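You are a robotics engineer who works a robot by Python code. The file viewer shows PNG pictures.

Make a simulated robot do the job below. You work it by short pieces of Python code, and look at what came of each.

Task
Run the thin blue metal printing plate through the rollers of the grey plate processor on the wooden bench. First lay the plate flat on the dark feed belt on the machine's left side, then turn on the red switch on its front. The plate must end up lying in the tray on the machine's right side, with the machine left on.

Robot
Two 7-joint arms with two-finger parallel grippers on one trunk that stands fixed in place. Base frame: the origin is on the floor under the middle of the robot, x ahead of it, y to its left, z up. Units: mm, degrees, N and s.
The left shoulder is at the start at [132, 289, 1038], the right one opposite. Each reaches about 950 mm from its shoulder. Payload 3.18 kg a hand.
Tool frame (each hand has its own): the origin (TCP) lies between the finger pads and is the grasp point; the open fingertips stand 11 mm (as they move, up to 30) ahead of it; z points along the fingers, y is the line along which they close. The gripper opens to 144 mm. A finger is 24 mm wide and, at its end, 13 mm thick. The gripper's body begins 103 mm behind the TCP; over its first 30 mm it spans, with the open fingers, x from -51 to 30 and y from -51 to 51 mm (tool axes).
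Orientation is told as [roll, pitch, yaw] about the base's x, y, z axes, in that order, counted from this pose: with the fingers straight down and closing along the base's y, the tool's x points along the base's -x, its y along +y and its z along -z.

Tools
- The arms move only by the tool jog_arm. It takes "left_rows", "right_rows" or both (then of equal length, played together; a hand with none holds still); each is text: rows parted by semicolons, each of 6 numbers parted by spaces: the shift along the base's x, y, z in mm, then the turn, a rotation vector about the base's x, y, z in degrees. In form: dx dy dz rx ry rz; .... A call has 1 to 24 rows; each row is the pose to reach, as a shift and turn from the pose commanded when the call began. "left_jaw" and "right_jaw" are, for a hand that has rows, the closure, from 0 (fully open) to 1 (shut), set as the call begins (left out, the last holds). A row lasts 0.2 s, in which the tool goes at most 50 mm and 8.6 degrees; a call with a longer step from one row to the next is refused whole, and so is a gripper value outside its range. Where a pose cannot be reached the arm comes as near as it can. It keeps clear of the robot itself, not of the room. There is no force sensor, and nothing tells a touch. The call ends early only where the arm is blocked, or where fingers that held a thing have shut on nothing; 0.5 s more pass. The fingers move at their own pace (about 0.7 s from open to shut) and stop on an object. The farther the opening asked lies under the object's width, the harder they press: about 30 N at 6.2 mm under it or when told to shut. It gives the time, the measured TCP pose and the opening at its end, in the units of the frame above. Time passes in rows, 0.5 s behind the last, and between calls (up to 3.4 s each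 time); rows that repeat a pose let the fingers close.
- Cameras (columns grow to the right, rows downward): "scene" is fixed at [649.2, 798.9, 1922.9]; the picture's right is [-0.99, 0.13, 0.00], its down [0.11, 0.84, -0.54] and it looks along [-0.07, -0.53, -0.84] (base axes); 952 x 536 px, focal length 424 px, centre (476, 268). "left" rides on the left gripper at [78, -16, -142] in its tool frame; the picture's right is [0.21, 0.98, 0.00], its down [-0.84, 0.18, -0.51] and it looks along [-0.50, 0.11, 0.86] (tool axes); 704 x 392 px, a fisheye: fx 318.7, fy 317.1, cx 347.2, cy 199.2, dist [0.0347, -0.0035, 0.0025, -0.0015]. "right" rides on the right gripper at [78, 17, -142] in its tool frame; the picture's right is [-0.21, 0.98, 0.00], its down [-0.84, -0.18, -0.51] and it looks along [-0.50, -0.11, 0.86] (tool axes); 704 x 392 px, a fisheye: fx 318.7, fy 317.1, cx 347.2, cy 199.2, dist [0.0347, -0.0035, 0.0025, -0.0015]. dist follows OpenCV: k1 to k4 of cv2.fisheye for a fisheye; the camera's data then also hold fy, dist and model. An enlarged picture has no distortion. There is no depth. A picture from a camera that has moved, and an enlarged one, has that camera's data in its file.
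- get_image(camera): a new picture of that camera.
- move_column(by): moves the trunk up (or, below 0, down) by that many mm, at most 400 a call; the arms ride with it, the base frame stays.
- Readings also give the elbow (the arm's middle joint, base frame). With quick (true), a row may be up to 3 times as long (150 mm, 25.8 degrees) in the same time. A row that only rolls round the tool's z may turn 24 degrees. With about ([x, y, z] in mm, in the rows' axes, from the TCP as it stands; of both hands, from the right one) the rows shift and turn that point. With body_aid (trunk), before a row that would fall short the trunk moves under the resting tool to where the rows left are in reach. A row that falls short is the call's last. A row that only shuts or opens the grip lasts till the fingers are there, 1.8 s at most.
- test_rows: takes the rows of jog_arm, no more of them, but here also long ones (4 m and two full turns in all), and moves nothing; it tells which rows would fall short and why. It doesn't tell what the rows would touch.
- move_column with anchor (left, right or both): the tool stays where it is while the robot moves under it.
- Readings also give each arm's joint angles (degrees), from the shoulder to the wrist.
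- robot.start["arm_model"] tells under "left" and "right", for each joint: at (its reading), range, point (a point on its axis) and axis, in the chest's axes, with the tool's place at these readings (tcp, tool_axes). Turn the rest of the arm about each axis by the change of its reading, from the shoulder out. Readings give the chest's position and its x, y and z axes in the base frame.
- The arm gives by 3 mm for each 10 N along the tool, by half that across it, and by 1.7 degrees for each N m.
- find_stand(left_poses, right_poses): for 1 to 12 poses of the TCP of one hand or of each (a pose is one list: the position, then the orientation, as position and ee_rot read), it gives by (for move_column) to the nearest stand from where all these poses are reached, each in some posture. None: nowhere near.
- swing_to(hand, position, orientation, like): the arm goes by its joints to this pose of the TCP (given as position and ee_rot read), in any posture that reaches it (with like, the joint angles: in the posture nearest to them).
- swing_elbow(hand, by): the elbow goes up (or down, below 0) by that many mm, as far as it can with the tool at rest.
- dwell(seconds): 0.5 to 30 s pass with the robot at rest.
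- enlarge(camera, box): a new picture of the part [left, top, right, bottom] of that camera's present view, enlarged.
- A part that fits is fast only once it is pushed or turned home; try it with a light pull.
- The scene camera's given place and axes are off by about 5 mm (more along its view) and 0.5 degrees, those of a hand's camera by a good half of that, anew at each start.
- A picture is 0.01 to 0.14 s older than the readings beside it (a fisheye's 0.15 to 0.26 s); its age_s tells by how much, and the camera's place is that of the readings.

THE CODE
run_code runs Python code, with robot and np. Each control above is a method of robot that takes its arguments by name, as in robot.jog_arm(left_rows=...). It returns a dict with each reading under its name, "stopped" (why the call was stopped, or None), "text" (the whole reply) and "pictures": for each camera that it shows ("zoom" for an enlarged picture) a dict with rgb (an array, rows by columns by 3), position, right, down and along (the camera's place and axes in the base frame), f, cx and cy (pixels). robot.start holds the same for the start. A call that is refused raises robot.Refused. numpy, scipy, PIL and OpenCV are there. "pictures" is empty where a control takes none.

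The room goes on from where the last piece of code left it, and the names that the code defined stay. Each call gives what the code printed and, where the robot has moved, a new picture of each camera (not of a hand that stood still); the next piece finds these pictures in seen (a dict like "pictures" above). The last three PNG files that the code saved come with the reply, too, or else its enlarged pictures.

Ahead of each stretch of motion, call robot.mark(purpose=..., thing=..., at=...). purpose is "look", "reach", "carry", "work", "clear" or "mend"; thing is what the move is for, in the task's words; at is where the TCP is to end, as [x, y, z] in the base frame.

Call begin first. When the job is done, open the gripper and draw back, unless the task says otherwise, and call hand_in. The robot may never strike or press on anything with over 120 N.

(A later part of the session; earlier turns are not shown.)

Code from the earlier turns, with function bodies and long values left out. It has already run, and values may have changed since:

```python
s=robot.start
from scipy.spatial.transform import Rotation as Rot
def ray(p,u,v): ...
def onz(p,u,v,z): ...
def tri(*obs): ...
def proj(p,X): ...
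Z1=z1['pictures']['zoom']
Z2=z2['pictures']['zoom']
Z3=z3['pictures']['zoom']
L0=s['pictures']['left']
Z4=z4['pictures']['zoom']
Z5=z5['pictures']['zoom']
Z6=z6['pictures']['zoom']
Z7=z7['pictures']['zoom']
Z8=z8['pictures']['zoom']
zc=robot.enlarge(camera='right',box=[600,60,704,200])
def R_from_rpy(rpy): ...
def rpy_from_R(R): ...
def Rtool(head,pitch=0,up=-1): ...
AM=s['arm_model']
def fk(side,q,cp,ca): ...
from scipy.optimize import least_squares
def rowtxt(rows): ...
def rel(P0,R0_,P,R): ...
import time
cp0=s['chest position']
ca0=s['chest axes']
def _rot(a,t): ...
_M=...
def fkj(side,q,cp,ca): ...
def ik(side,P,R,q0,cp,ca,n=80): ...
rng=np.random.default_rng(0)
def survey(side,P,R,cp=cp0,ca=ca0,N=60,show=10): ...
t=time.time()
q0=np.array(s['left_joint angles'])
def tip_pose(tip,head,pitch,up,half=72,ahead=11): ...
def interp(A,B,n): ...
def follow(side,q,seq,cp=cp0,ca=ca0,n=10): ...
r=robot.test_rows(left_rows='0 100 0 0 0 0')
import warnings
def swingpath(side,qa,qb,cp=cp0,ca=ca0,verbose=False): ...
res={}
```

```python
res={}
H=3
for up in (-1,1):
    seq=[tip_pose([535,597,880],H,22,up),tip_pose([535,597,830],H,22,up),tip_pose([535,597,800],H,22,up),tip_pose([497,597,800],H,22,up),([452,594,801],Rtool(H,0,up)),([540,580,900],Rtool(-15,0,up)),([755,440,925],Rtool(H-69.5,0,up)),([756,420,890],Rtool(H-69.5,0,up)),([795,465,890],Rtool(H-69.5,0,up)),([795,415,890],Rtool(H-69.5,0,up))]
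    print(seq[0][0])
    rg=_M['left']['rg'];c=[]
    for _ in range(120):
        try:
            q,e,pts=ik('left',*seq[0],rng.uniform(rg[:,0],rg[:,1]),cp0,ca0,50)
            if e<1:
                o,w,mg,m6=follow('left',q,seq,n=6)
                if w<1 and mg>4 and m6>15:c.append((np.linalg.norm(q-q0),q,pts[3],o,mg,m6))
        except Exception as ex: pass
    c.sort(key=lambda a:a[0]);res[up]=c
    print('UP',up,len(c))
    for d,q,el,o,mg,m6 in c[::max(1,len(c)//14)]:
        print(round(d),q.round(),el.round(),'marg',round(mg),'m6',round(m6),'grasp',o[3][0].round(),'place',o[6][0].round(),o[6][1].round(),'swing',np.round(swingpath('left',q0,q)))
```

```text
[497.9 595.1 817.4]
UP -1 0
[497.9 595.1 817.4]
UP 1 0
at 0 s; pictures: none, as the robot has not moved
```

```python
up=1
for qq in ([19,3,61,132,-156,93,28],[47,115,-78,132,115,50,-136]):
    q,e,pts=ik('left',*seq[0],qq,cp0,ca0,50);print(q,e)
    o,w,mg,m6=follow('left',q,seq,n=6);print(w,mg,m6)
    for a in o:print(a)
```

```text
[  18.8   10.3   62.2  131.1 -151.8   98.9   28.3] 0.014020345439527536
14.39981654788015 0.0 87.36795494104702
(array([  17.8,    4.6,   62. ,  127.1, -149.5,   93.4,   22. ]), array([111.9, 344.5, 678.3]))
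(array([  17.4,    1.8,   62. ,  124.1, -147.8,   90.3,   18.1]), array([109.4, 327.1, 676.1]))
(array([  13.6,    0.5,   66.3,  126.3, -143.3,   91.8,   15.9]), array([ 82.7, 319.4, 678.1]))
(array([  19.9,   -6. ,   75.3,  124.2, -122.2,   87.4,    3.3]), array([117.8, 279.7, 673.6]))
(array([  27.6,   14.8,   63.4,  117.6, -124.4,   96.1,   14.3]), array([171.8, 407.7, 695.6]))
(array([  70.5,   35.6,    9. ,   51.9, -110.8,  116.6,  -22.9]), array([368.3, 503.9, 861.3]))
(array([  66.8,   33.1,    9.9,   53.5, -110.6,  114.3,  -24.1]), array([362.5, 491.2, 839.9]))
(array([  89.2,   37. ,   -9.9,   16.6, -109.1,  122.2,  -46.3]), array([428.3, 494.7, 979.2]))
(array([  97.6,   31.7,  -14.4,    2. , -112.5,  124.4,  -55.3]), array([443. , 472.6, 981.8]))
[  49.7  120.5  -78.2  131.2  106.7   41.1 -123.2] 0.14736112668854784
7.2273994890567845 8.229116086975516 41.954288484779724
(array([  49. ,  113.1,  -82.2,  127.1,  103.7,   46. , -127.2]), array([  87.8,  634.7, 1143.6]))
(array([  48.5,  108.7,  -84.4,  124.1,  101.7,   48.8, -128.7]), array([  99.1,  642.5, 1118.9]))
(array([  47.7,  111.7,  -89.9,  126.4,   94.1,   54.3, -126.5]), array([  89.9,  637.6, 1134.7]))
(array([  54.3,  108.8, -101.2,  124.3,   71.3,   83.6, -132. ]), array([  82.9,  642.3, 1110.9]))
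(array([ 51.6, 115.6, -76.6, 117.6,  62.6,  59.4, -96.9]), array([  78.5,  629.3, 1156.3]))
(array([ 79.2,  55.4, -43.6,  51.9, -53.2,  93.3, -26.6]), array([331.2, 575.2, 930.8]))
(array([ 75.3,  54. , -43.1,  53.5, -51.7,  90.1, -28.4]), array([329.1, 569.5, 913.4]))
(array([ 93.4,  41.3, -52.5,  15.7, -66. , 115.8, -46.9]), array([432. , 486.6, 970.5]))
(array([ 83.9,  45.8, -45.9,  38. , -58.6,  97.7, -33. ]), array([378.5, 532.9, 924.1]))
at 0 s; pictures: none, as the robot has not moved
```

```python
res={}
H=11
for up in (-1,1):
    seq=[tip_pose([480,597,900],0,15,up),tip_pose([535,597,830],3,20,up),tip_pose([535,597,800],3,20,up),tip_pose([497,597,800],3,20,up),([452,592,801],Rtool(H,0,up)),([540,580,900],Rtool(-10,0,up)),([755,440,925],Rtool(H-69.5,0,up)),([756,420,890],Rtool(H-69.5,0,up)),([780,460,890],Rtool(-52,0,up)),([780,415,890],Rtool(-52,0,up))]
    print(seq[0][0])
    rg=_M['left']['rg'];c=[]
    for _ in range(150):
        try:
            q,e,pts=ik('left',*seq[0],rng.uniform(rg[:,0],rg[:,1]),cp0,ca0,50)
            if e<1:
                o,w,mg,m6=follow('left',q,seq,n=6)
                if w<1 and mg>4 and m6>15:c.append((np.linalg.norm(q-q0),q,pts[3],o,mg,m6))
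        except Exception as ex: pass
    c.sort(key=lambda a:a[0]);res[up]=c
    print('UP',up,len(c))
    for d,q,el,o,mg,m6 in c[::max(1,len(c)//14)]:
        print(round(d),q.round(),el.round(),'marg',round(mg),'m6',round(m6),'grasp',o[3][0].round(),'place',o[6][0].round(),o[6][1].round(),'swing',np.round(swingpath('left',q0,q)))
```

```text
3. 511.]
340 [ 64. 125. -97. 131.  82.  46.  67.] [  12.  605. 1173.] marg 13 m6 43 grasp [  69.  108. -112.  129.   80.   83.   37.] place [ 73.  62. -51.  67. -33.  70. 155.] [292. 598. 930.] swing [100. 833. 517.]
341 [ 26. 126. -77. 131.  80.  74.  63.] [ 131.  601. 1227.] marg 14 m6 60 grasp [ 28. 107. -80. 129.  78.  99.  35.] place [-47. 127.  23.  67.  29.  85. 114.] [ 357.  572. 1086.] swing [113. 833. 494.]
341 [  71.  125. -100.  131.   83.   41.   68.] [  -8.  603. 1158.] marg 14 m6 40 grasp [  77.  109. -118.  129.   81.   79.   38.] place [ 76.  63. -57.  67. -29.  70. 153.] [293. 601. 939.] swing [ 96. 833. 520.]
342 [ 17. 127. -73. 131.  79.  82.  61.] [ 166.  595. 1233.] marg 14 m6 68 grasp [ 18. 108. -72. 129.  77. 104.  34.] place [-45. 132.  12.  67.  36.  92. 108.] [ 375.  554. 1102.] swing [116. 833. 487.]
343 [ 11. 128. -70. 131.  78.  86.  61.] [ 186.  591. 1235.] marg 11 m6 72 grasp [ 13. 108. -68. 129.  77. 106.  33.] place [-44. 135.   6.  67.  40.  96. 105.] [ 385.  542. 1109.] swing [118. 833. 484.]
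343 [  9. 129. -69. 131.  78.  88.  60.] [ 195.  589. 1235.] marg 9 m6 74 grasp [ 10. 108. -66. 129.  76. 107.  33.] place [-44. 136.   4.  67.  41.  98. 104.] [ 390.  537. 1112.] swing [118. 833. 482.]
343 [  9. 129. -69. 131.  78.  89.  60.] [ 197.  589. 1235.] marg 9 m6 75 grasp [ 10. 109. -66. 129.  76. 107.  33.] place [-44. 137.   3.  67.  42.  98. 103.] [ 391.  535. 1113.] swing [119. 833. 482.]
344 [  6. 130. -68. 131.  78.  91.  60.] [ 209.  586. 1236.] marg 7 m6 77 grasp [  7. 109. -64. 129.  76. 109.  32.] place [-44. 139.   0.  67.  43. 101. 102.] [ 397.  528. 1116.] swing [120. 833. 480.]
344 [150.  37. 121. 131.  67. 133.  48.] [ 363.  528. 1190.] marg 5 m6 128 grasp [149.  58. 139. 129.  67. 140.  23.] place [127.  17. 142.  67.  59. 144.  78.] [ 472.  413. 1094.] swing [423. 833. 451.]
438 [-17.  21.  61. 131.  98. -54.  73.] [-68. 445. 778.] marg 12 m6 37 grasp [ -9.   3.  53. 129.  96. -37.  46.] place [ 57.  44.  -5.  67. 150. -86.  39.] [305. 539. 837.] swing [247. 833. 607.]
443 [ -8.  17.  63. 131.  99. -65.  75.] [-35. 422. 743.] marg 14 m6 50 grasp [ -0.  -3.  59. 129.  97. -50.  48.] place [ 57.  40.   2.  67. 145. -90.  43.] [313. 523. 825.] swing [271. 833. 612.]
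451 [  3.  12.  67. 131. 101. -81.  77.] [ 24. 390. 705.] marg 14 m6 67 grasp [ 12.  -9.  67. 129.  98. -67.  50.] place [ 58.  34.  11.  67. 138. -99.  49.] [328. 495. 810.] swing [306. 833. 616.]
451 [  4.  12.  67. 131. 101. -82.  78.] [ 25. 390. 705.] marg 14 m6 68 grasp [ 12.  -9.  68. 129.  98. -68.  50.] place [ 58.  34.  12.  67. 138. -99.  49.] [328. 495. 809.] swing [306. 833. 616.]
452 [  4.  12.  67. 131. 101. -82.  78.] [ 27. 389. 704.] marg 14 m6 68 grasp [ 12.  -9.  68. 129.  98. -68.  50.] place [ 58.  34.  12.  67. 138. -99.  49.] [329. 494. 809.] swing [307. 833. 616.]
452 [  5.  11.  68. 131. 101. -84.  78.] [ 33. 386. 701.] marg 13 m6 70 grasp [ 14. -10.  69. 129.  98. -70.  51.] place [  58.   33.   13.   67.  137. -100.   50.] [330. 491. 808.] swing [311. 833. 616.]
456 [  9.  10.  69. 131. 102. -89.  79.] [ 55. 377. 693.] marg 12 m6 75 grasp [ 18. -11.  72. 129.  99. -75.  51.] place [  59.   31.   16.   67.  135. -103.   52.] [337. 480. 804.] swing [322. 833. 616.]
458 [ 12.   9.  70. 131. 103. -93.  80.] [ 70. 372. 689.] marg 11 m6 79 grasp [ 21. -12.  74. 129.  99. -79.  52.] place [  60.   29.   19.   67.  134. -106.   54.] [341. 473. 802.] swing [331. 833. 616.]
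460 [ 14.   8.  72. 131. 103. -97.  80.] [ 85. 366. 685.] marg 10 m6 83 grasp [ 24. -13.  77. 129. 100. -83.  53.] place [  60.   27.   21.   67.  132. -108.   55.] [346. 465. 801.] swing [340. 833. 615.]
462 [  17.    7.   73.  131.  104. -100.   81.] [100. 361. 682.] marg 10 m6 87 grasp [ 26. -13.  79. 129. 100. -87.  53.] place [  61.   26.   23.   67.  131. -111.   57.] [351. 458. 800.] swing [348. 833. 613.]
484 [  35.    3.   82.  131.  111. -128.   89.] [213. 335. 685.] marg 9 m6 117 grasp [  49.  -14.   97.  129.  106. -117.   60.] place [  69.   15.   42.   67.  123. -133.   68.] [395. 400. 810.] swing [419. 833. 597.]
500 [  45.    2.   86.  131.  118. -145.   96.] [267. 329. 701.] marg 12 m6 140 grasp [  64.  -11.  108.  129.  113. -140.   67.] place [  75.    9.   54.   67.  121. -149.   77.] [422. 371. 831.] swing [455. 833. 585.]
[450.7 597.  833.3]
UP 1 17
254 [  81.  126. -105.  131.   83.   34. -110.] [ -34.  599. 1134.] marg 14 m6 33 grasp [  89.  112. -127.  129.   81.   73. -141.] place [ 81.  64. -64.  67. -24.  69. -30.] [294. 604. 951.] swing [ 99. 833. 525.]
255 [  83.  127. -106.  131.   83.   32. -110.] [ -38.  598. 1129.] marg 14 m6 32 grasp [  91.  113. -128.  129.   81.   72. -141.] place [ 82.  65. -66.  67. -23.  69. -31.] [295. 604. 953.] swing [100. 833. 526.]
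256 [  31.  125.  -79.  131.   80.   70. -117.] [ 115.  603. 1223.] marg 14 m6 55 grasp [  33.  107.  -84.  129.   78.   98. -145.] place [-49. 125.  26.  67.  27.  83. -64.] [ 352.  577. 1080.] swing [112. 833. 497.]
257 [  27.  126.  -77.  131.   80.   74. -117.] [ 130.  601. 1226.] marg 14 m6 60 grasp [  28.  107.  -80.  129.   78.   99. -145.] place [-47. 127.  23.  67.  29.  85. -66.] [ 357.  573. 1086.] swing [113. 833. 494.]
262 [   6.  130.  -68.  131.   78.   91. -120.] [ 207.  586. 1236.] marg 7 m6 77 grasp [   7.  109.  -64.  129.   76.  109. -147.] place [-44. 138.   1.  67.  43. 100. -78.] [ 396.  529. 1115.] swing [119. 833. 480.]
269 [ 145.   35.  121.  131.   64.  141. -135.] [ 383.  516. 1175.] marg 7 m6 139 grasp [ 145.   56.  140.  129.   64.  146. -160.] place [ 124.   14.  136.   67.   58.  154. -108.] [ 480.  396. 1080.] swing [414. 833. 451.]
288 [  18.    7.   73.  131. -139.  102.   18.] [106. 360. 681.] marg 10 m6 84 grasp [  24.  -13.   77.  129. -128.   84.    4.] place [  60.   27.   21.   67. -117.  108.  -14.] [346. 465. 801.] swing [163. 833. 586.]
290 [  16.    7.   72.  131. -137.  100.   20.] [ 98. 362. 683.] marg 10 m6 82 grasp [  23.  -13.   76.  129. -127.   82.    6.] place [  60.   28.   20.   67. -115.  107.  -14.] [344. 469. 802.] swing [164. 833. 587.]
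297 [   9.   10.   69.  131. -131.   89.   26.] [ 55. 377. 693.] marg 13 m6 71 grasp [  15.  -10.   70.  129. -121.   71.   11.] place [  58.   33.   13.   67. -105.  100.  -12.] [331. 490. 807.] swing [170. 833. 591.]
309 [  -2.   14.   65.  131. -121.   73.   35.] [ -7. 405. 722.] marg 14 m6 55 grasp [   3.   -5.   61.  129. -112.   55.   19.] place [ 57.  39.   3.  67. -90.  92. -10.] [315. 518. 822.] swing [186. 833. 594.]
309 [  -3.   15.   65.  131. -120.   72.   36.] [-10. 407. 724.] marg 14 m6 54 grasp [   2.   -4.   60.  129. -112.   54.   20.] place [ 57.  39.   3.  67. -90.  91. -10.] [315. 520. 823.] swing [186. 833. 594.]
310 [  -4.   15.   64.  131. -120.   71.   36.] [-14. 410. 727.] marg 14 m6 52 grasp [   1.   -4.   60.  129. -111.   52.   20.] place [ 57.  40.   2.  67. -89.  91. -11.] [313. 522. 824.] swing [188. 833. 594.]
336 [ -27.   27.   59.  131. -103.   40.   50.] [-98. 475. 827.] marg 14 m6 17 grasp [-21.  14.  45. 129. -91.  17.  32.] place [ 59.  50. -15.  67. -67.  80. -13.] [297. 561. 859.] swing [221. 831. 593.]
397 [  18.    7.   73.  131.  104. -102.  -99.] [106. 360. 681.] marg 9 m6 88 grasp [  28.  -14.   80.  129.  100.  -88. -127.] place [  61.   25.   24.   67.  130. -112. -123.] [353. 455. 800.] swing [351. 833. 613.]
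400 [ 14. 128. -71. 131. -53. -84. 109.] [ 177.  593. 1234.] marg 4 m6 71 grasp [  15.  108.  -70.  129.  -37. -105.   99.] place [-45. 131.  13.  67. -91. -91. 163.] [ 372.  557. 1100.] swing [243. 752. 584.]
402 [ 13. 128. -71. 131. -52. -85. 110.] [ 181.  592. 1235.] marg 4 m6 72 grasp [  14.  108.  -69.  129.  -37. -105.  100.] place [-45. 132.  12.  67. -90. -91. 163.] [ 374.  555. 1102.] swing [243. 751. 584.]
414 [  4. 130. -67. 131. -47. -93. 115.] [ 217.  584. 1235.] marg 4 m6 80 grasp [   4.  109.  -62.  129.  -33. -110.  103.] place [-44. 136.   4.  67. -79. -98. 163.] [ 390.  537. 1112.] swing [245. 745. 583.]
at 0 s; pictures: none, as the robot has not moved
```

```python
UP=1
Pa,Ra=tip_pose([480,597,880],3,20,UP)
qa,e,pts=ik('left',Pa,Ra,[55,124,-92,131,85,48,-115],cp0,ca0);print(Pa,rpy_from_R(Ra),qa,e,pts[3])
def bench_dist(X):
    lo=np.array([487,-1500,765]);hi=np.array([1100,787,800])
    return np.linalg.norm(np.maximum(0,np.maximum(lo-X,X-hi)))
for t in np.linspace(0,1,11):
    P,R,pts,_=fkj('left',q0+(qa-q0)*t,cp0,ca0)
    k=[P+R@np.array(v) for v in [(12,85,11),(-12,85,11),(12,-85,11),(-12,-85,11),(0,-95,-50),(0,95,-50),(100,-16,-142)]]
    print(round(t,1),P.round(),'wrist',pts[5].round(),'elbow',pts[3].round(),'clear',round(min(map(bench_dist,k))))
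```

```text
[445.1 595.2 816.1] [ 70.   0. -87.] [  55.   124.5  -91.2  133.7   92.    47.8 -118.9] 0.007980148871996808 [  38.3  605.5 1191.9]
0.0 [ 417.  268. 1116.] wrist [ 417.  269. 1367.] elbow [ 316.  552. 1213.] clear 310
0.1 [ 381.  268. 1070.] wrist [ 465.  316. 1302.] elbow [ 314.  582. 1159.] clear 258
0.2 [ 344.  261. 1055.] wrist [ 495.  361. 1228.] elbow [ 296.  607. 1110.] clear 255
0.3 [ 322.  254. 1067.] wrist [ 505.  404. 1152.] elbow [ 265.  627. 1070.] clear 287
0.4 [ 329.  255. 1095.] wrist [ 495.  443. 1078.] elbow [ 224.  642. 1044.] clear 312
0.5 [ 368.  272. 1117.] wrist [ 467.  478. 1012.] elbow [ 178.  650. 1034.] clear 318
0.6 [ 429.  310. 1112.] wrist [426. 509. 958.] elbow [ 132.  653. 1040.] clear 269
0.7 [ 488.  370. 1070.] wrist [374. 535. 919.] elbow [  91.  650. 1062.] clear 190
0.8 [521. 444. 994.] wrist [318. 556. 897.] elbow [  60.  641. 1097.] clear 95
0.9 [508. 524. 901.] wrist [261. 572. 892.] elbow [  41.  626. 1142.] clear 16
1.0 [445. 595. 816.] wrist [209. 583. 902.] elbow [  38.  606. 1192.] clear 68
at 0 s; pictures: none, as the robot has not moved
```

```python
def swingclear(qa,qb):
    m=999
    for t in np.linspace(0,1,61):
        P,R,pts,_=fkj('left',qa+(qb-qa)*t,cp0,ca0)
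        k=[P+R@np.array(v) for v in [(12,85,11),(-12,85,11),(12,-85,11),(-12,-85,11),(0,-95,-50),(0,95,-50),(100,-16,-142)]]
        m=min(m,min(map(bench_dist,k)))
    return m
for P,h,p in [([420,600,870],-5,10),([430,600,900],-5,15),([440,600,920],0,20),([440,597,940],3,20),([420,610,900],-5,20),([420,600,880],-8,20)]:
    R=Rtool(h,p,UP)
    q,e,pts=ik('left',P,R,[60,124,-92,131,85,48,-115],cp0,ca0)
    sq=[(P,R),tip_pose([505,597,840],3,22,UP)]+seq[1:]
    o,w,mg,m6=follow('left',q,sq,n=6)
    print(P,h,p,q.round(),round(e,1),pts[3].round(),'clear',round(swingclear(q0,q)),'|',round(w,1),round(mg),round(m6))
```

```text
[420, 600, 870] -5 10 [  62.  130.  -99.  129.   62.   56. -101.] 0.0 [  -2.  587. 1200.] clear 30 | 0.2 14 43
[430, 600, 900] -5 15 [ 58. 136. -89. 131.  65.  47. -91.] 0.0 [  -4.  563. 1236.] clear 49 | 0.2 12 41
[440, 600, 920] 0 20 [ 57. 141. -82. 136.  79.  37. -90.] 0.0 [  -7.  540. 1262.] clear 65 | 0.2 8 36
[440, 597, 940] 3 20 [ 58. 144. -79. 139.  87.  33. -92.] 0.0 [ -19.  525. 1271.] clear 82 | 0.2 6 34
[420, 610, 900] -5 20 [ 55. 139. -87. 131.  62.  45. -83.] 0.0 [   3.  549. 1258.] clear 55 | 0.2 11 38
[420, 600, 880] -8 20 [ 55. 136. -89. 129.  59.  47. -85.] 0.0 [  10.  563. 1245.] clear 41 | 0.2 13 38
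at 0 s; pictures: none, as the robot has not moved
```

```python
Pa=np.array([430,603,915.]);Ra=Rtool(-4,18,UP)
qa,e,pts=ik('left',Pa,Ra,[58,130,-90,131,75,48,-100],cp0,ca0);print(qa,e,swingclear(q0,qa))
robot.mark(purpose='reach',thing='blue printing plate',at=[497,596,737])
r=robot.swing_to(hand='left',position=[float(v) for v in Pa],orientation=[float(v) for v in rpy_from_R(Ra)],like=[float(v) for v in qa])
print(r['text'])
```

```text
[ 53.9 140.  -84.8 132.5  66.8  45.7 -86.6] 0.001119425635781151 62.35754402718554
time_s: 5.1
left_position: [430.5, 602.8, 914.4]
left_ee_rot: [72.1, -0.1, -94.0]
left_width: 144.0
left_joint angles: [54.8, 139.9, -84.8, 132.6, 67.0, 44.7, -86.2]
left_elbow: [0.6, 546.2, 1261.3]
right_position: [410.0, -86.4, 1155.9]
right_ee_rot: [0.0, 0.2, 0.0]
right_width: 143.8
right_joint angles: [158.4, 22.8, -79.8, 98.7, -93.8, 136.3, -143.8]
right_elbow: [374.4, -399.8, 1287.9]
trunk travel left (down, up): [-125.0, 244.0]
chest position: [114.8, -0.8, 1046.3]
chest axes: [[0.9169, 0.0, -0.3991], [0.0, 1.0, 0.0], [0.3991, 0.0, 0.9169]]
at 5 s; pictures: scene, left
```

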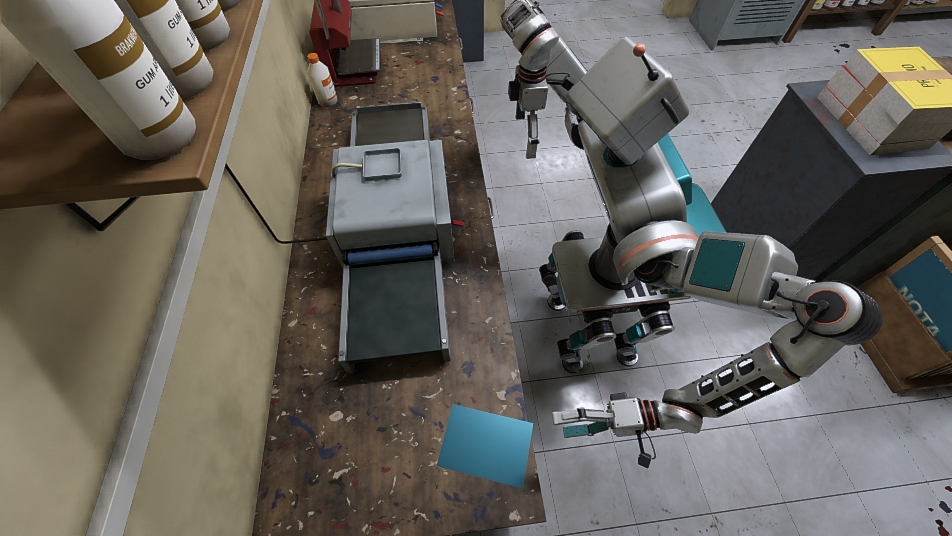

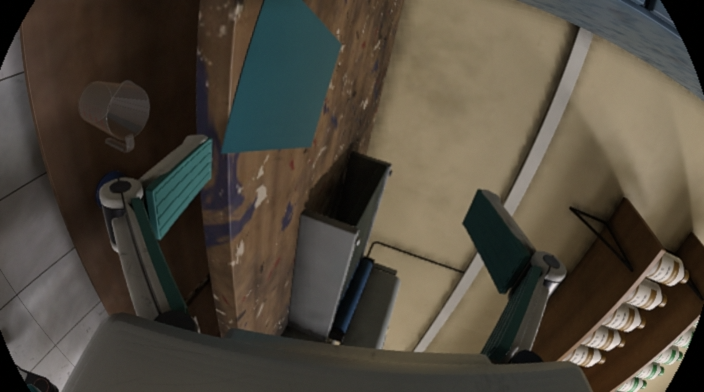

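```python
r1=r
L1=seen['left'];S1=seen['scene']
def zoom(cam,box):
    return robot.enlarge(camera=cam,box=box)['pictures']['zoom']
A1=zoom('left',[180,0,360,180])
A2=zoom('left',[270,140,420,290])
A3=zoom('scene',[500,380,660,470])
```

```text
at 5 s; pictures: 027_zoom.png, 028_zoom.png, 029_zoom.png
```

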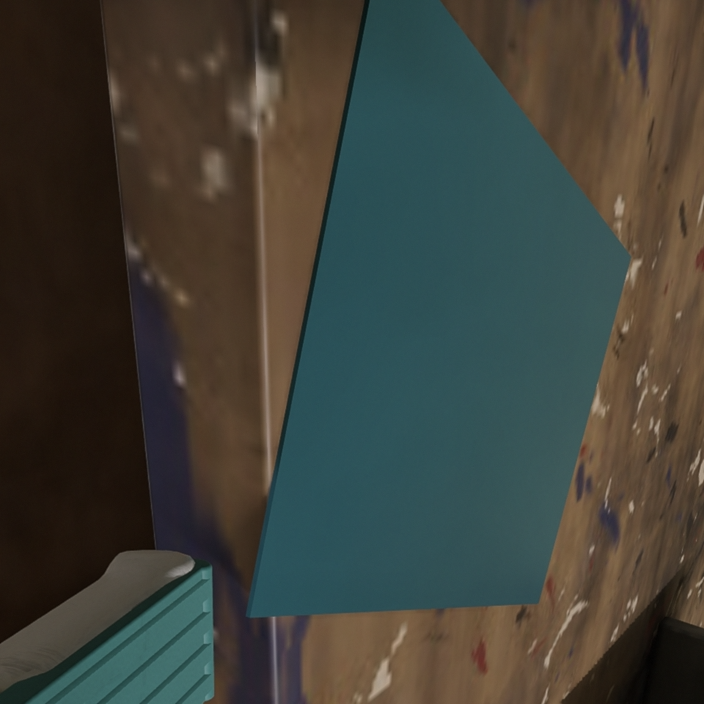

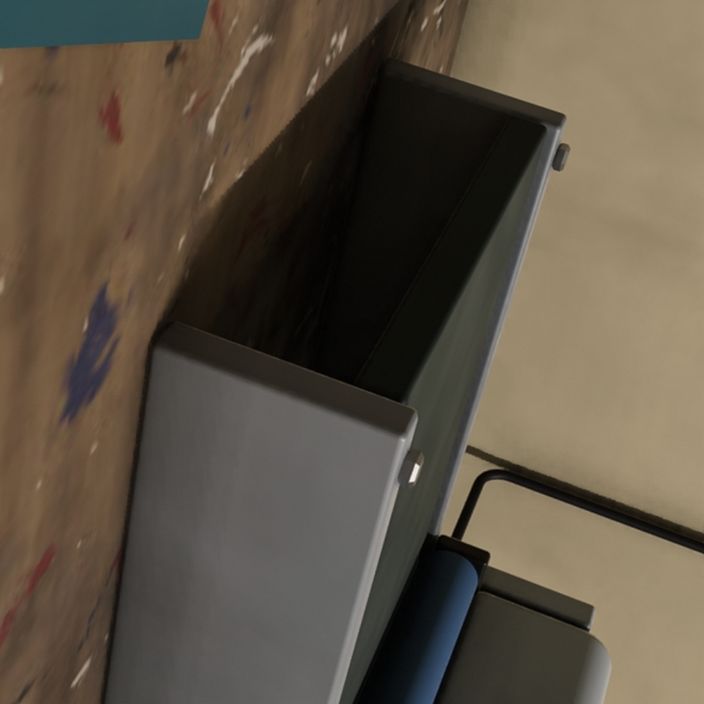

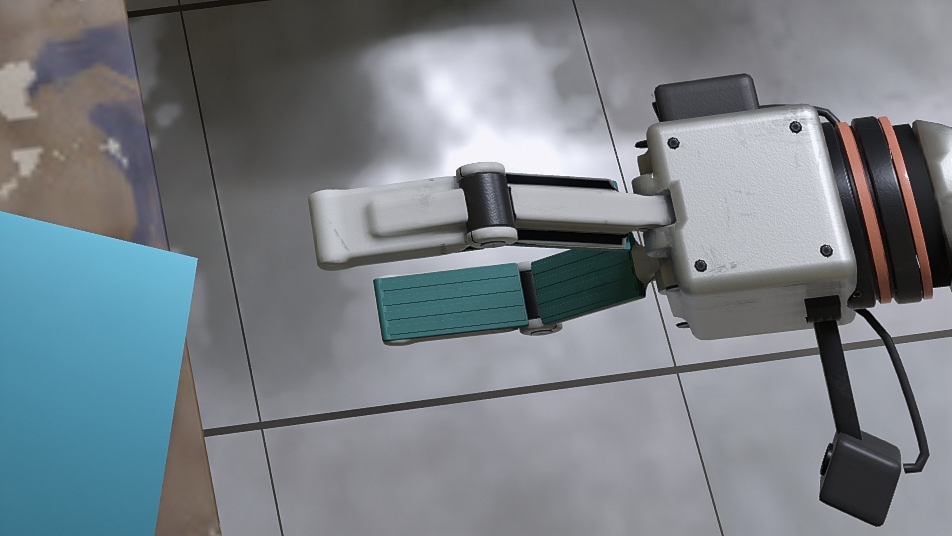

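```python
def pose(r,side='left'): return np.array(r[side+'_position']),R_from_rpy(r[side+'_ee_rot'])
P1,R1=pose(r1)
print('a',tri((A1,253,617),(Z1,654,179)),tri((A1,253,617),(Z3,285,193)))
print('d',tri((A1,539,603),(Z1,322,100)),tri((A1,539,603),(Z3,66,409)))
print('c',tri((A1,631,258),(Z1,256,354)))
print('bolt',tri((A2,420,468),(Z7,811,222)),tri((A2,420,468),(Z6,585,305)))
print('far bolt',tri((A2,566,157),(Z7,113,305)))
print('belt far corner',tri((A2,546,126),(Z7,152,360)))
print('far rail top inner',tri((A2,555,125),(Z7,140,360)))
print('near rail foot',tri((A2,153,340),(Z7,853,364)))
for v in [(12,-72,11),(-12,-72,11),(12,72,11),(-12,72,11),(12,85,11),(-12,85,11)]:
    X=P1+R1@np.array(v);print(v,X,'scene zoom',proj(A3,X),'A1',proj(A1,X),'L',proj(L1,X))
print('pad corners in tool',[R1.T@(tri(*o)[0]-P1) for o in [((A1,213,567),(A3,384,342)),((A1,214,697),(A3,374,279))]])
B1=zoom('left',[170,120,250,200]);B2=zoom('left',[440,170,520,250])
for B in (B1,B2):print([proj(B,P1+R1@np.array(v))[0] for v in [(12,-72,11),(-12,-72,11),(12,72,11),(-12,72,11)]])
```

```text
a (array([473.1, 573.6, 802.5]), [2.4, 2.4]) (array([478.6, 569.1, 800.4]), [2.1, 2.1])
d (array([671.3, 499.4, 800.1]), [2.1, 2.1]) (array([676.5, 495.7, 799.6]), [1.5, 1.5])
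c (array([724.8, 639.3, 799.3]), [2.9, 2.9])
bolt (array([675.1, 364.7, 900.6]), [0.6, 0.6]) (array([681.2, 359.7, 900.7]), [1.0, 1.0])
far bolt (array([935.9, 363.6, 899.8]), [1.0, 1.0])
belt far corner (array([924.2, 381.9, 887. ]), [0.9, 0.9])
far rail top inner (array([927.6, 382.6, 890.7]), [1.2, 1.2])
near rail foot (array([666.1, 385.1, 800.5]), [1.1, 1.1])
(12, -72, 11) [419.7 615.5 842.5] scene zoom [[360.  319.3]] A1 [[242.  565.7]] L [[220.6 138.2]]
(-12, -72, 11) [418.  591.5 842.5] scene zoom [[350.3 257.9]] A1 [[242.2 693.5]] L [[219.4 177.7]]
(12, 72, 11) [463.9 612.6 979.5] scene zoom [[302.  249.1]] A1 [[1056.3  725.5]] L [[475.7 187.7]]
(-12, 72, 11) [462.2 588.7 979.6] scene zoom [[292.  180.8]] A1 [[1004.3  832.6]] L [[460.5 221.5]]
(12, 85, 11) [467.9 612.4 991.9] scene zoom [[296.  241.8]] A1 [[1122.8  738.6]] L [[494.3 191.9]]
(-12, 85, 11) [466.2 588.4 991.9] scene zoom [[286.  172.9]] A1 [[1067.   844.1]] L [[478.6 224.7]]
pad corners in tool [array([ 18.3, -73.1,   1.8]), array([ -5.2, -73.1,   1.7])]
[array([459.8, 205.8]), array([460.1, 504.5]), array([2362.5,  579.3]), array([2241.1,  829.6])]
[array([-1683.5,  -213.8]), array([-1683.2,    96.3]), array([292.4, 174. ]), array([166.3, 433.9])]
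at 5 s; pictures: 030_zoom.png, 031_zoom.png
```

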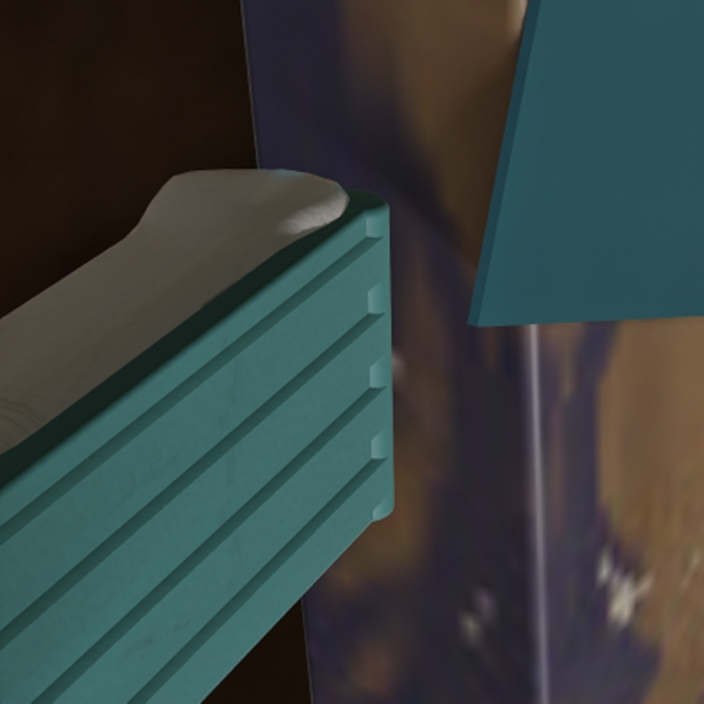

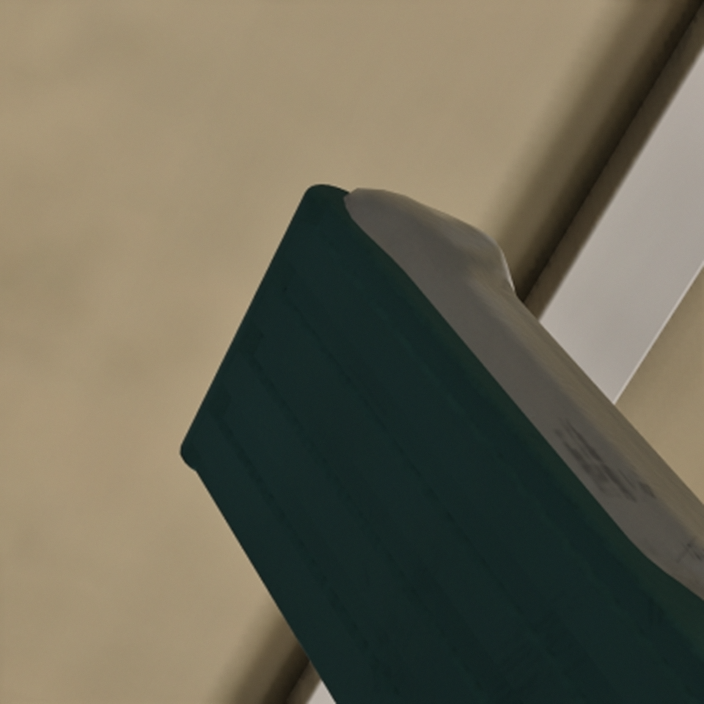

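```python
ZC=zc['pictures']['zoom']
P0L,R0L=pose(s);P0R,R0R=pose(s,'right')
I3=np.eye(3)
# view: (picture, camera name, mount frame rotation)
V=dict(Z1=(Z1,'scene',I3),Z2=(Z2,'scene',I3),Z5=(Z5,'scene',I3),Z7=(Z7,'scene',I3),Z8=(Z8,'scene',I3),A3=(A3,'scene',I3),
       Z3=(Z3,'left',R0L),Z6=(Z6,'left',R0L),A1=(A1,'left',R1),A2=(A2,'left',R1),B1=(B1,'left',R1),B2=(B2,'left',R1),
       Z4=(Z4,'right',R0R),ZC=(ZC,'right',R0R))
OBS=dict(a=[('Z1',654,179),('Z3',285,193),('B1',480,326),('ZC',499,516)],
 b=[('Z1',612,447),('Z3',436,300)],
 c=[('Z1',256,354),('A1',631,258),('ZC',467,672)],
 d=[('Z1',322,100),('Z3',66,409),('A1',539,603),('ZC',385,661)],
 bolt=[('Z7',811,222),('Z6',586,306),('A2',420,468)],
 fbolt=[('Z7',113,305),('A2',567,157)],
 foot=[('Z7',853,364),('Z6',607,204),('A2',153,338)],
 red=[('Z1',407,82),('Z3',87,350),('A1',480,656)],
 beltfar=[('Z7',152,360),('A2',546,126)],
 swtip=[('Z5',527,228),('Z4',288,222)],
 pcorner=[('Z5',472,461),('Z4',414,85)])
TOBS=[('B1',389,200,P1,R1,1,-1),('B1',394,515,P1,R1,-1,-1),('B2',310,183,P1,R1,1,1),('B2',179,457,P1,R1,-1,1),('A3',384,342,P1,R1,1,-1),('A3',374,279,P1,R1,-1,-1)]
CAM={k:np.zeros(6) for k in ('scene','left','right')}
def fix(p,cam,Rm=I3,C=None):
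    c=(C or CAM)[cam];dR=Rot.from_rotvec(Rm@np.radians(c[3:])).as_matrix()
    o={k:v for k,v in p.items()};o['position']=p['position']+Rm@c[:3]
    for k in('right','down','along'):o[k]=dR@p[k]
    return o
def angres(p,u,v,X):
    o,d=ray(p,u,v);w=(X-o)/np.linalg.norm(X-o);return (w-d)
def BA():
    global CAM,PT,TIP
    names=list(OBS)
    X0=[tri(*[(V[v][0],a,b) for v,a,b in OBS[n]])[0] for n in names]
    def f(x):
        C=dict(scene=x[:6],left=x[6:12],right=x[12:18]);w,h,a=x[18:21];X=x[21:].reshape(-1,3)
        F={k:fix(v[0],v[1],v[2],C) for k,v in V.items()};r=[]
        for i,n in enumerate(names):
            for v,uu,vv in OBS[n]: r+=list(angres(F[v],uu,vv,X[i])/(0.0007 if V[v][1]=='scene' else 0.0018))
        for v,uu,vv,P,R,sx,sy in TOBS: r+=list(angres(F[v],uu,vv,P+R@np.array([sx*w,sy*h,a]))/(0.0008 if V[v][1]=='scene' else 0.002))
        r+=list(x[:3]/5)+list(x[3:6]/.4)+list(x[6:9]/2)+list(x[9:12]/.25)+list(x[12:15]/2)+list(x[15:18]/.25)
        r+=[(w-12)/.5,(h-72)/1,(a-11)/6]
        zz=[X[names.index(k)][2] for k in 'abcd'];r+=list((np.array(zz)-np.mean(zz))/.2)
        return np.array(r)
    sol=least_squares(f,np.r_[np.zeros(18),12,72,11,np.ravel(X0)])
    x=sol.x;sd=np.sqrt(np.diag(np.linalg.inv(sol.jac.T@sol.jac)))
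    CAM=dict(scene=x[:6],left=x[6:12],right=x[12:18]);TIP=x[18:21];PT=dict(zip(names,x[21:].reshape(-1,3)))
    print('cost',round(sol.cost,1),{k:list(v.round(2)) for k,v in CAM.items()},'tip',TIP,sd[18:21])
    for n,sdd in zip(names,sd[21:].reshape(-1,3)):print(n,PT[n],sdd)
np.set_printoptions(precision=1,suppress=True,legacy='1.25')
BA()
```

```text
cost 11.9 {'scene': [-0.1, -5.84, -9.69, -0.12, -0.07, 0.57], 'left': [-1.74, 2.63, 2.53, 0.16, 0.17, 0.04], 'right': [-0.72, -1.08, -0.0, 0.16, -0.02, 0.21]} tip [12.2 72.8  8.8] [0.2 0.6 1.1]
a [479.  567.6 800.6] [1.  0.6 1.1]
b [530.4 708.3 800.6] [1.3 1.  1.1]
c [726.9 636.2 800.6] [1.4 0.9 1.1]
d [675.6 496.  800.5] [1.1 0.8 1.1]
bolt [680.6 361.5 900.6] [1.  0.9 1.2]
fbolt [939.2 363.  900. ] [1.9 1.7 1.9]
foot [672.2 381.4 800. ] [1.1 1.  1.5]
red [621.9 491.4 798.5] [1.1 0.8 1.3]
beltfar [927.6 380.9 886.7] [1.8 1.6 1.9]
swtip [593.3   0.1 914.6] [1.3 1.6 2.3]
pcorner [632.2  59.8 799.6] [1.4 1.6 2.5]
at 5 s; pictures: none, as the robot has not moved
```

```python
print([onz(fix(Z1,'scene'),*uv,799) for uv in [(604,0),(635,174),(646,236),(700,535)]])
CMD=dict(left=(Pa.copy(),Ra.copy()),right=(P0R.copy(),R0R.copy()))
from scipy.interpolate import CubicSpline
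def path_rows(side,ways,vmax=40,wmax=6.5,nmin=2,ease=True):
    P0,R0_=CMD[side]
    W=np.array([np.zeros(6)]+[rel(P0,R0_,P,R) for P,R in ways])
    cost=lambda D:np.maximum(np.linalg.norm(D[:,:3],axis=1)/vmax,np.linalg.norm(D[:,3:],axis=1)/wmax)
    u=np.r_[0,np.cumsum(cost(np.diff(W,axis=0)))]
    n=max(nmin,int(np.ceil(u[-1]+(1 if ease else 0))))
    w=np.ones(n)
    if ease and n>2:w[0]=w[-1]=.5
    t=np.cumsum(w)/w.sum()*u[-1]
    return np.stack([np.interp(t,u,W[:,k]) for k in range(6)],1)
def go(side,ways,jaw=None,test=False,**k):
    rows=path_rows(side,ways,**k);txt=rowtxt(rows)
    t=robot.test_rows(**{side+'_rows':txt})['text']
    if test or 'would fall short' in t:
        print(len(rows),'rows;',t);return None
    kw={side+'_rows':txt}
    if jaw is not None:kw[side+'_jaw']=jaw
    r=robot.jog_arm(**kw)
    CMD[side]=(np.array(ways[-1][0],float),ways[-1][1])
    print(len(rows),'rows; stopped:',r['stopped'],'| cmd',CMD[side][0],rpy_from_R(CMD[side][1]))
    print({k:r[k] for k in ('time_s',side+'_position',side+'_ee_rot',side+'_width',side+'_joint angles',side+'_elbow','chest position')})
    return r
def tp(tip,h,p): return tip_pose(tip,h,p,UP,half=72.8,ahead=9)
go('left',[tp([540,590,812],3,20),tp([540,590,798],3,20),tp([502,590,798],3,20),([455,585,800],Rtool(11,0,UP)),([540,580,900],Rtool(-10,0,UP)),([755,440,925],Rtool(-58.5,0,UP)),([756,420,888],Rtool(-58.5,0,UP))],test=True,vmax=100,wmax=20)
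robot.mark(purpose='reach',thing='blue printing plate',at=[float(v) for v in tp([540,590,799],3,20)[0].round()])
r2=go('left',[tp([540,590,812],3,20)])
```

```text
[array([489.6, 453.9, 799. ]), array([489.6, 562.9, 799. ]), array([489.7, 599.1, 799. ]), array([489.4, 756.7, 799. ])]
9 rows; every row is in reach
6 rows; stopped: None | cmd [506.7 588.3 746.7] [ 70.   0. -87.]
{'time_s': 6.9, 'left_position': [506.3, 590.8, 747.4], 'left_ee_rot': [70.0, 0.1, -87.2], 'left_width': 144.0, 'left_joint angles': [56.1, 108.0, -88.8, 124.6, 102.7, 47.6, -130.9], 'left_elbow': [89.2, 645.0, 1107.9], 'chest position': [114.7, -0.9, 1046.4]}
at 7 s; pictures: scene, left
```

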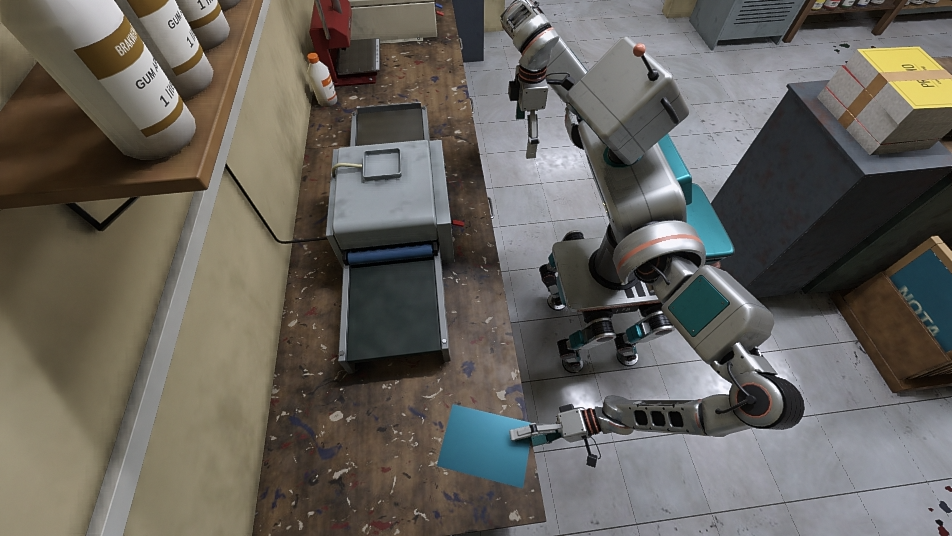

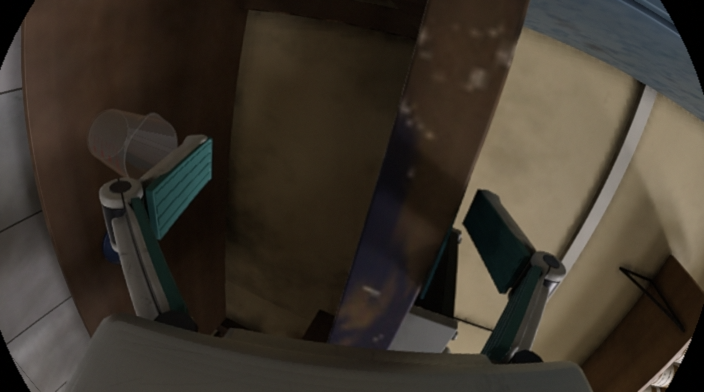

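```python
L2=seen['left']
C1=zoom('left',[400,200,510,310]);C2=zoom('scene',[470,395,610,475])
print({a:b for a,b in C1.items() if a!='rgb'})
def pose_from_pic(p,ref=L1,Pref=P1,Rref=R1):
    Cr=np.stack([ref['right'],ref['down'],ref['along']],1);Cn=np.stack([p['right'],p['down'],p['along']],1)
    R=Rot.from_matrix(Cn@Cr.T@Rref).as_matrix();return p['position']-R@(Rref.T@(ref['position']-Pref)),R
print(pose_from_pic(C1)[0],rpy_from_R(pose_from_pic(C1)[1]),pose_from_pic(A1)[0],pose_from_pic(L0)[0],P0L)
```

```text
{'position': array([363.4, 661.8, 778.9]), 'right': array([0.3, 0.2, 0.9]), 'down': array([-0.4, -0.9,  0.3]), 'along': array([ 0.9, -0.5, -0.2]), 'f': 1712.8, 'cx': -286.4, 'cy': 10.9, 'age_s': 0.17}
[506.8 591.5 746.7] [ 70.1   0.1 -87.2] [430.5 602.8 914.4] [ 415.8  270.4 1115.8] [ 416.1  268.1 1115.1]
at 7 s; pictures: 036_zoom.png, 037_zoom.png
```

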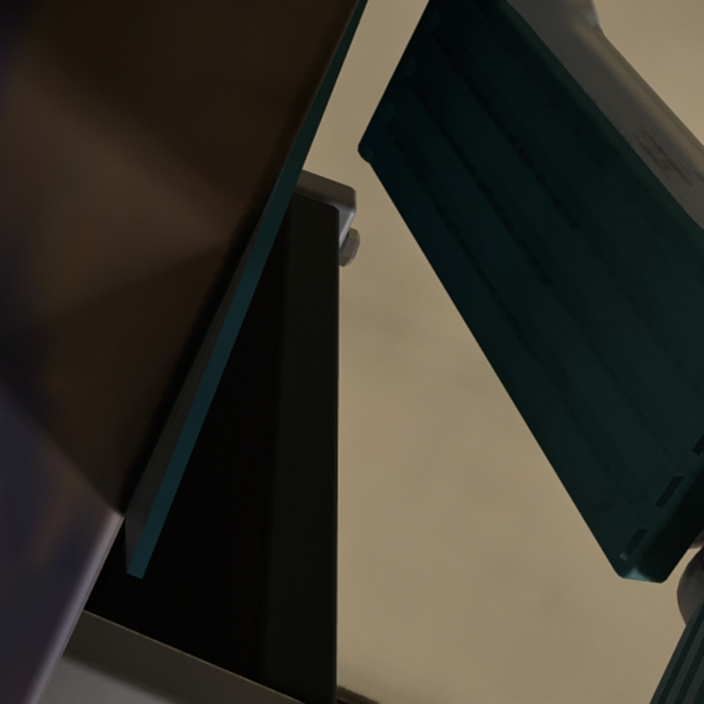

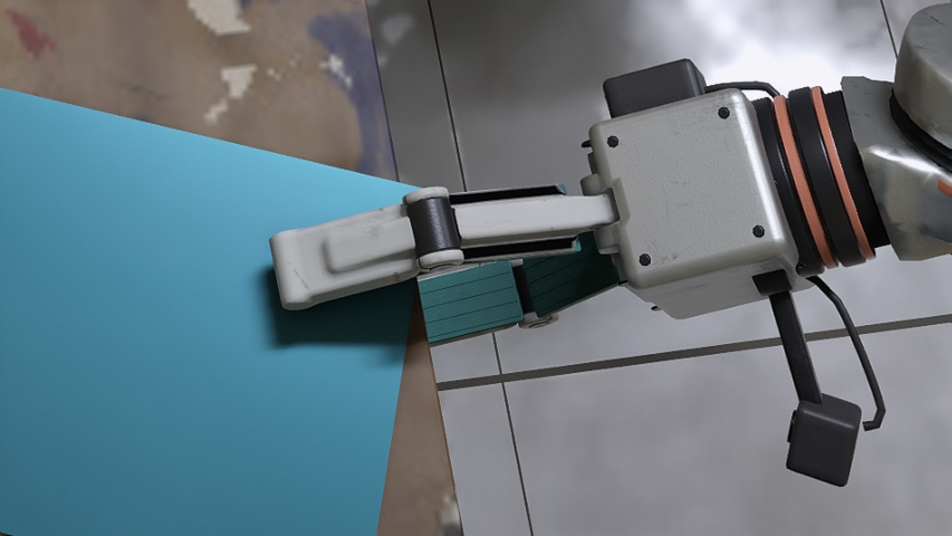

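```python
P2,R2=pose(r2)
for p,P,R in[(L0,P0L,R0L),(L1,P1,R1),(A1,P1,R1),(L2,P2,R2),(C1,P2,R2),(r2['pictures']['left'],P2,R2) if r2['pictures'] else (C1,P2,R2)]:
    print(R.T@(p['position']-P),np.round(1000*R.T@p['along']),np.round(1000*R.T@p['right']))
V['C1']=(C1,'left',R2);V['C2']=(C2,'scene',I3)
OBS['a'].append(('C1',143,578));OBS['fbolt'].append(('C1',355,249))
BA()
F=fix(C1,'left',R2)
def onx(p,u,v,x):
    o,d=ray(p,u,v);return o+d*(x-o[0])/d[0]
def ony(p,u,v,y):
    o,d=ray(p,u,v);return o+d*(y-o[1])/d[1]
print('corner top/bot',onx(F,143,578,PT['a'][0]),onx(F,128,574,PT['a'][0]))
tipw=P2+R2@np.array([-TIP[0],TIP[1],TIP[2]]);print('tip',tipw,onx(F,357,152,tipw[0]))
print('bench edge',onx(F,124,515,489.6),onx(F,42,703,489.6))
```

```text
[  77.8  -15.  -142.9] [-497.  105.  861.] [210. 978.   2.]
[  77.2  -17.5 -142.4] [-495.  106.  862.] [208. 978.  -1.]
[  77.2  -17.5 -142.4] [-495.  106.  862.] [208. 978.  -1.]
[  78.   -18.2 -141.6] [-496.  107.  862.] [208. 978.  -2.]
[  78.   -18.2 -141.6] [-496.  107.  862.] [208. 978.  -2.]
[  78.   -18.2 -141.6] [-496.  107.  862.] [208. 978.  -2.]
cost 12.3 {'scene': [-0.09, -5.76, -8.99, -0.11, -0.08, 0.58], 'left': [-1.59, 2.73, 2.18, 0.19, 0.18, 0.07], 'right': [-0.79, -1.22, -0.08, 0.17, -0.03, 0.2]} tip [12.2 73.   8.8] [0.2 0.4 1. ]
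a [479.1 567.7 800.3] [0.9 0.5 0.4]
b [530.5 708.4 800.3] [1.2 0.9 0.5]
c [727.1 636.4 800.3] [1.2 0.8 0.5]
d [675.9 495.9 800.2] [0.9 0.7 0.5]
bolt [680.8 361.3 900.3] [0.9 0.8 1. ]
fbolt [940.  362.6 898.9] [1.4 1.4 1.1]
foot [672.5 381.3 799.7] [0.9 0.9 1.1]
red [622.1 491.4 798.2] [1.  0.7 0.9]
beltfar [928.1 380.8 886.4] [1.5 1.5 1.5]
swtip [593.5  -0.1 914.6] [1.2 1.5 2.3]
pcorner [632.5  59.6 799.5] [1.3 1.5 2.5]
corner top/bot [479.1 567.7 800.3] [479.1 567.5 799.1]
tip [540.1 580.1 813. ] [540.1 581.1 812.3]
bench edge [489.6 564.6 798.5] [489.6 541.1 798.7]
at 7 s; pictures: none, as the robot has not moved
```

```python
r3=go('left',[tp([540,590,798],3,20)],vmax=10)
D1=zoom('left',[400,200,560,360])
P3,R3=pose(r3)
print(D1['position'],proj(fix(D1,'left',R3),PT['a']))
```

```text
3 rows; stopped: None | cmd [506.7 588.3 732.7] [ 70.   0. -87.]
{'time_s': 7.8, 'left_position': [507.6, 588.4, 735.5], 'left_ee_rot': [70.4, 0.1, -87.2], 'left_width': 144.0, 'left_joint angles': [55.6, 106.1, -89.6, 123.4, 101.6, 49.4, -131.7], 'left_elbow': [95.6, 649.4, 1096.4], 'chest position': [114.2, -1.2, 1046.6]}
[364.3 659.2 767.1] [[175.7 382.9]]
at 8 s; pictures: scene, left, 040_zoom.png
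```

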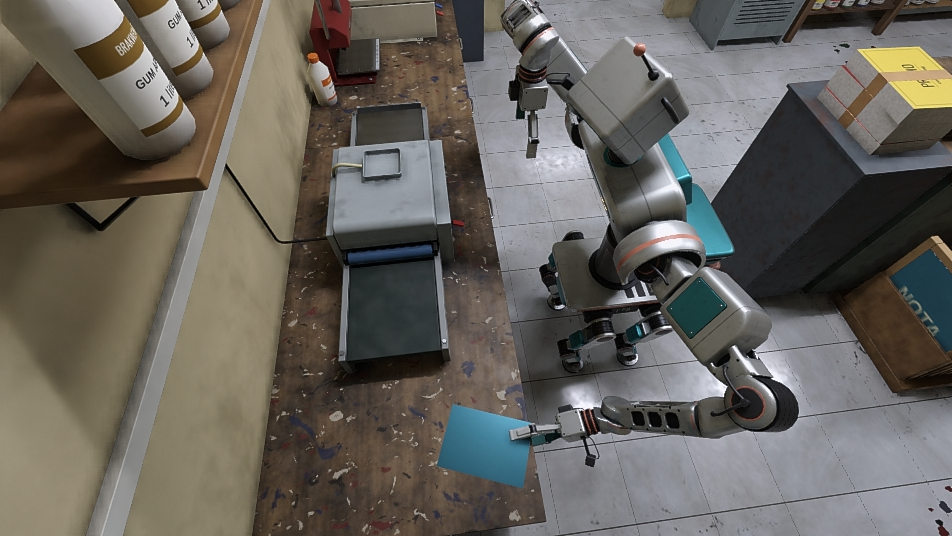

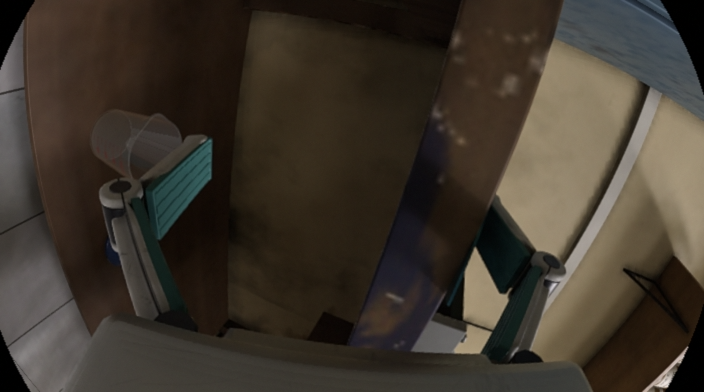

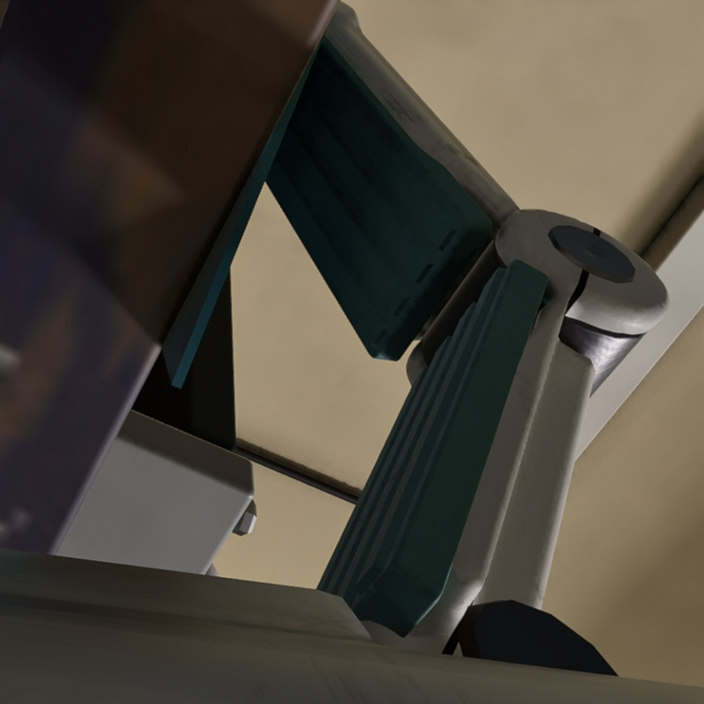

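```python
T=tp([502,590,797.3],3,20)
robot.mark(purpose='work',thing='blue printing plate: slide it out over the bench edge',at=[float(v) for v in T[0].round()])
r4=go('left',[tp([537,590,797.3],3,20),T],vmax=9)
E1=zoom('scene',[430,385,600,500]);E2=zoom('left',[400,170,560,330])
```

```text
6 rows; stopped: None | cmd [468.7 588.3 732. ] [ 70.   0. -87.]
{'time_s': 9.3, 'left_position': [471.0, 587.3, 736.0], 'left_ee_rot': [70.7, 0.2, -87.0], 'left_width': 144.0, 'left_joint angles': [53.7, 108.9, -93.8, 125.8, 94.5, 55.2, -130.0], 'left_elbow': [86.1, 646.1, 1116.3], 'chest position': [111.8, -1.1, 1046.5]}
at 9 s; pictures: scene, left, 044_zoom.png, 045_zoom.png
```

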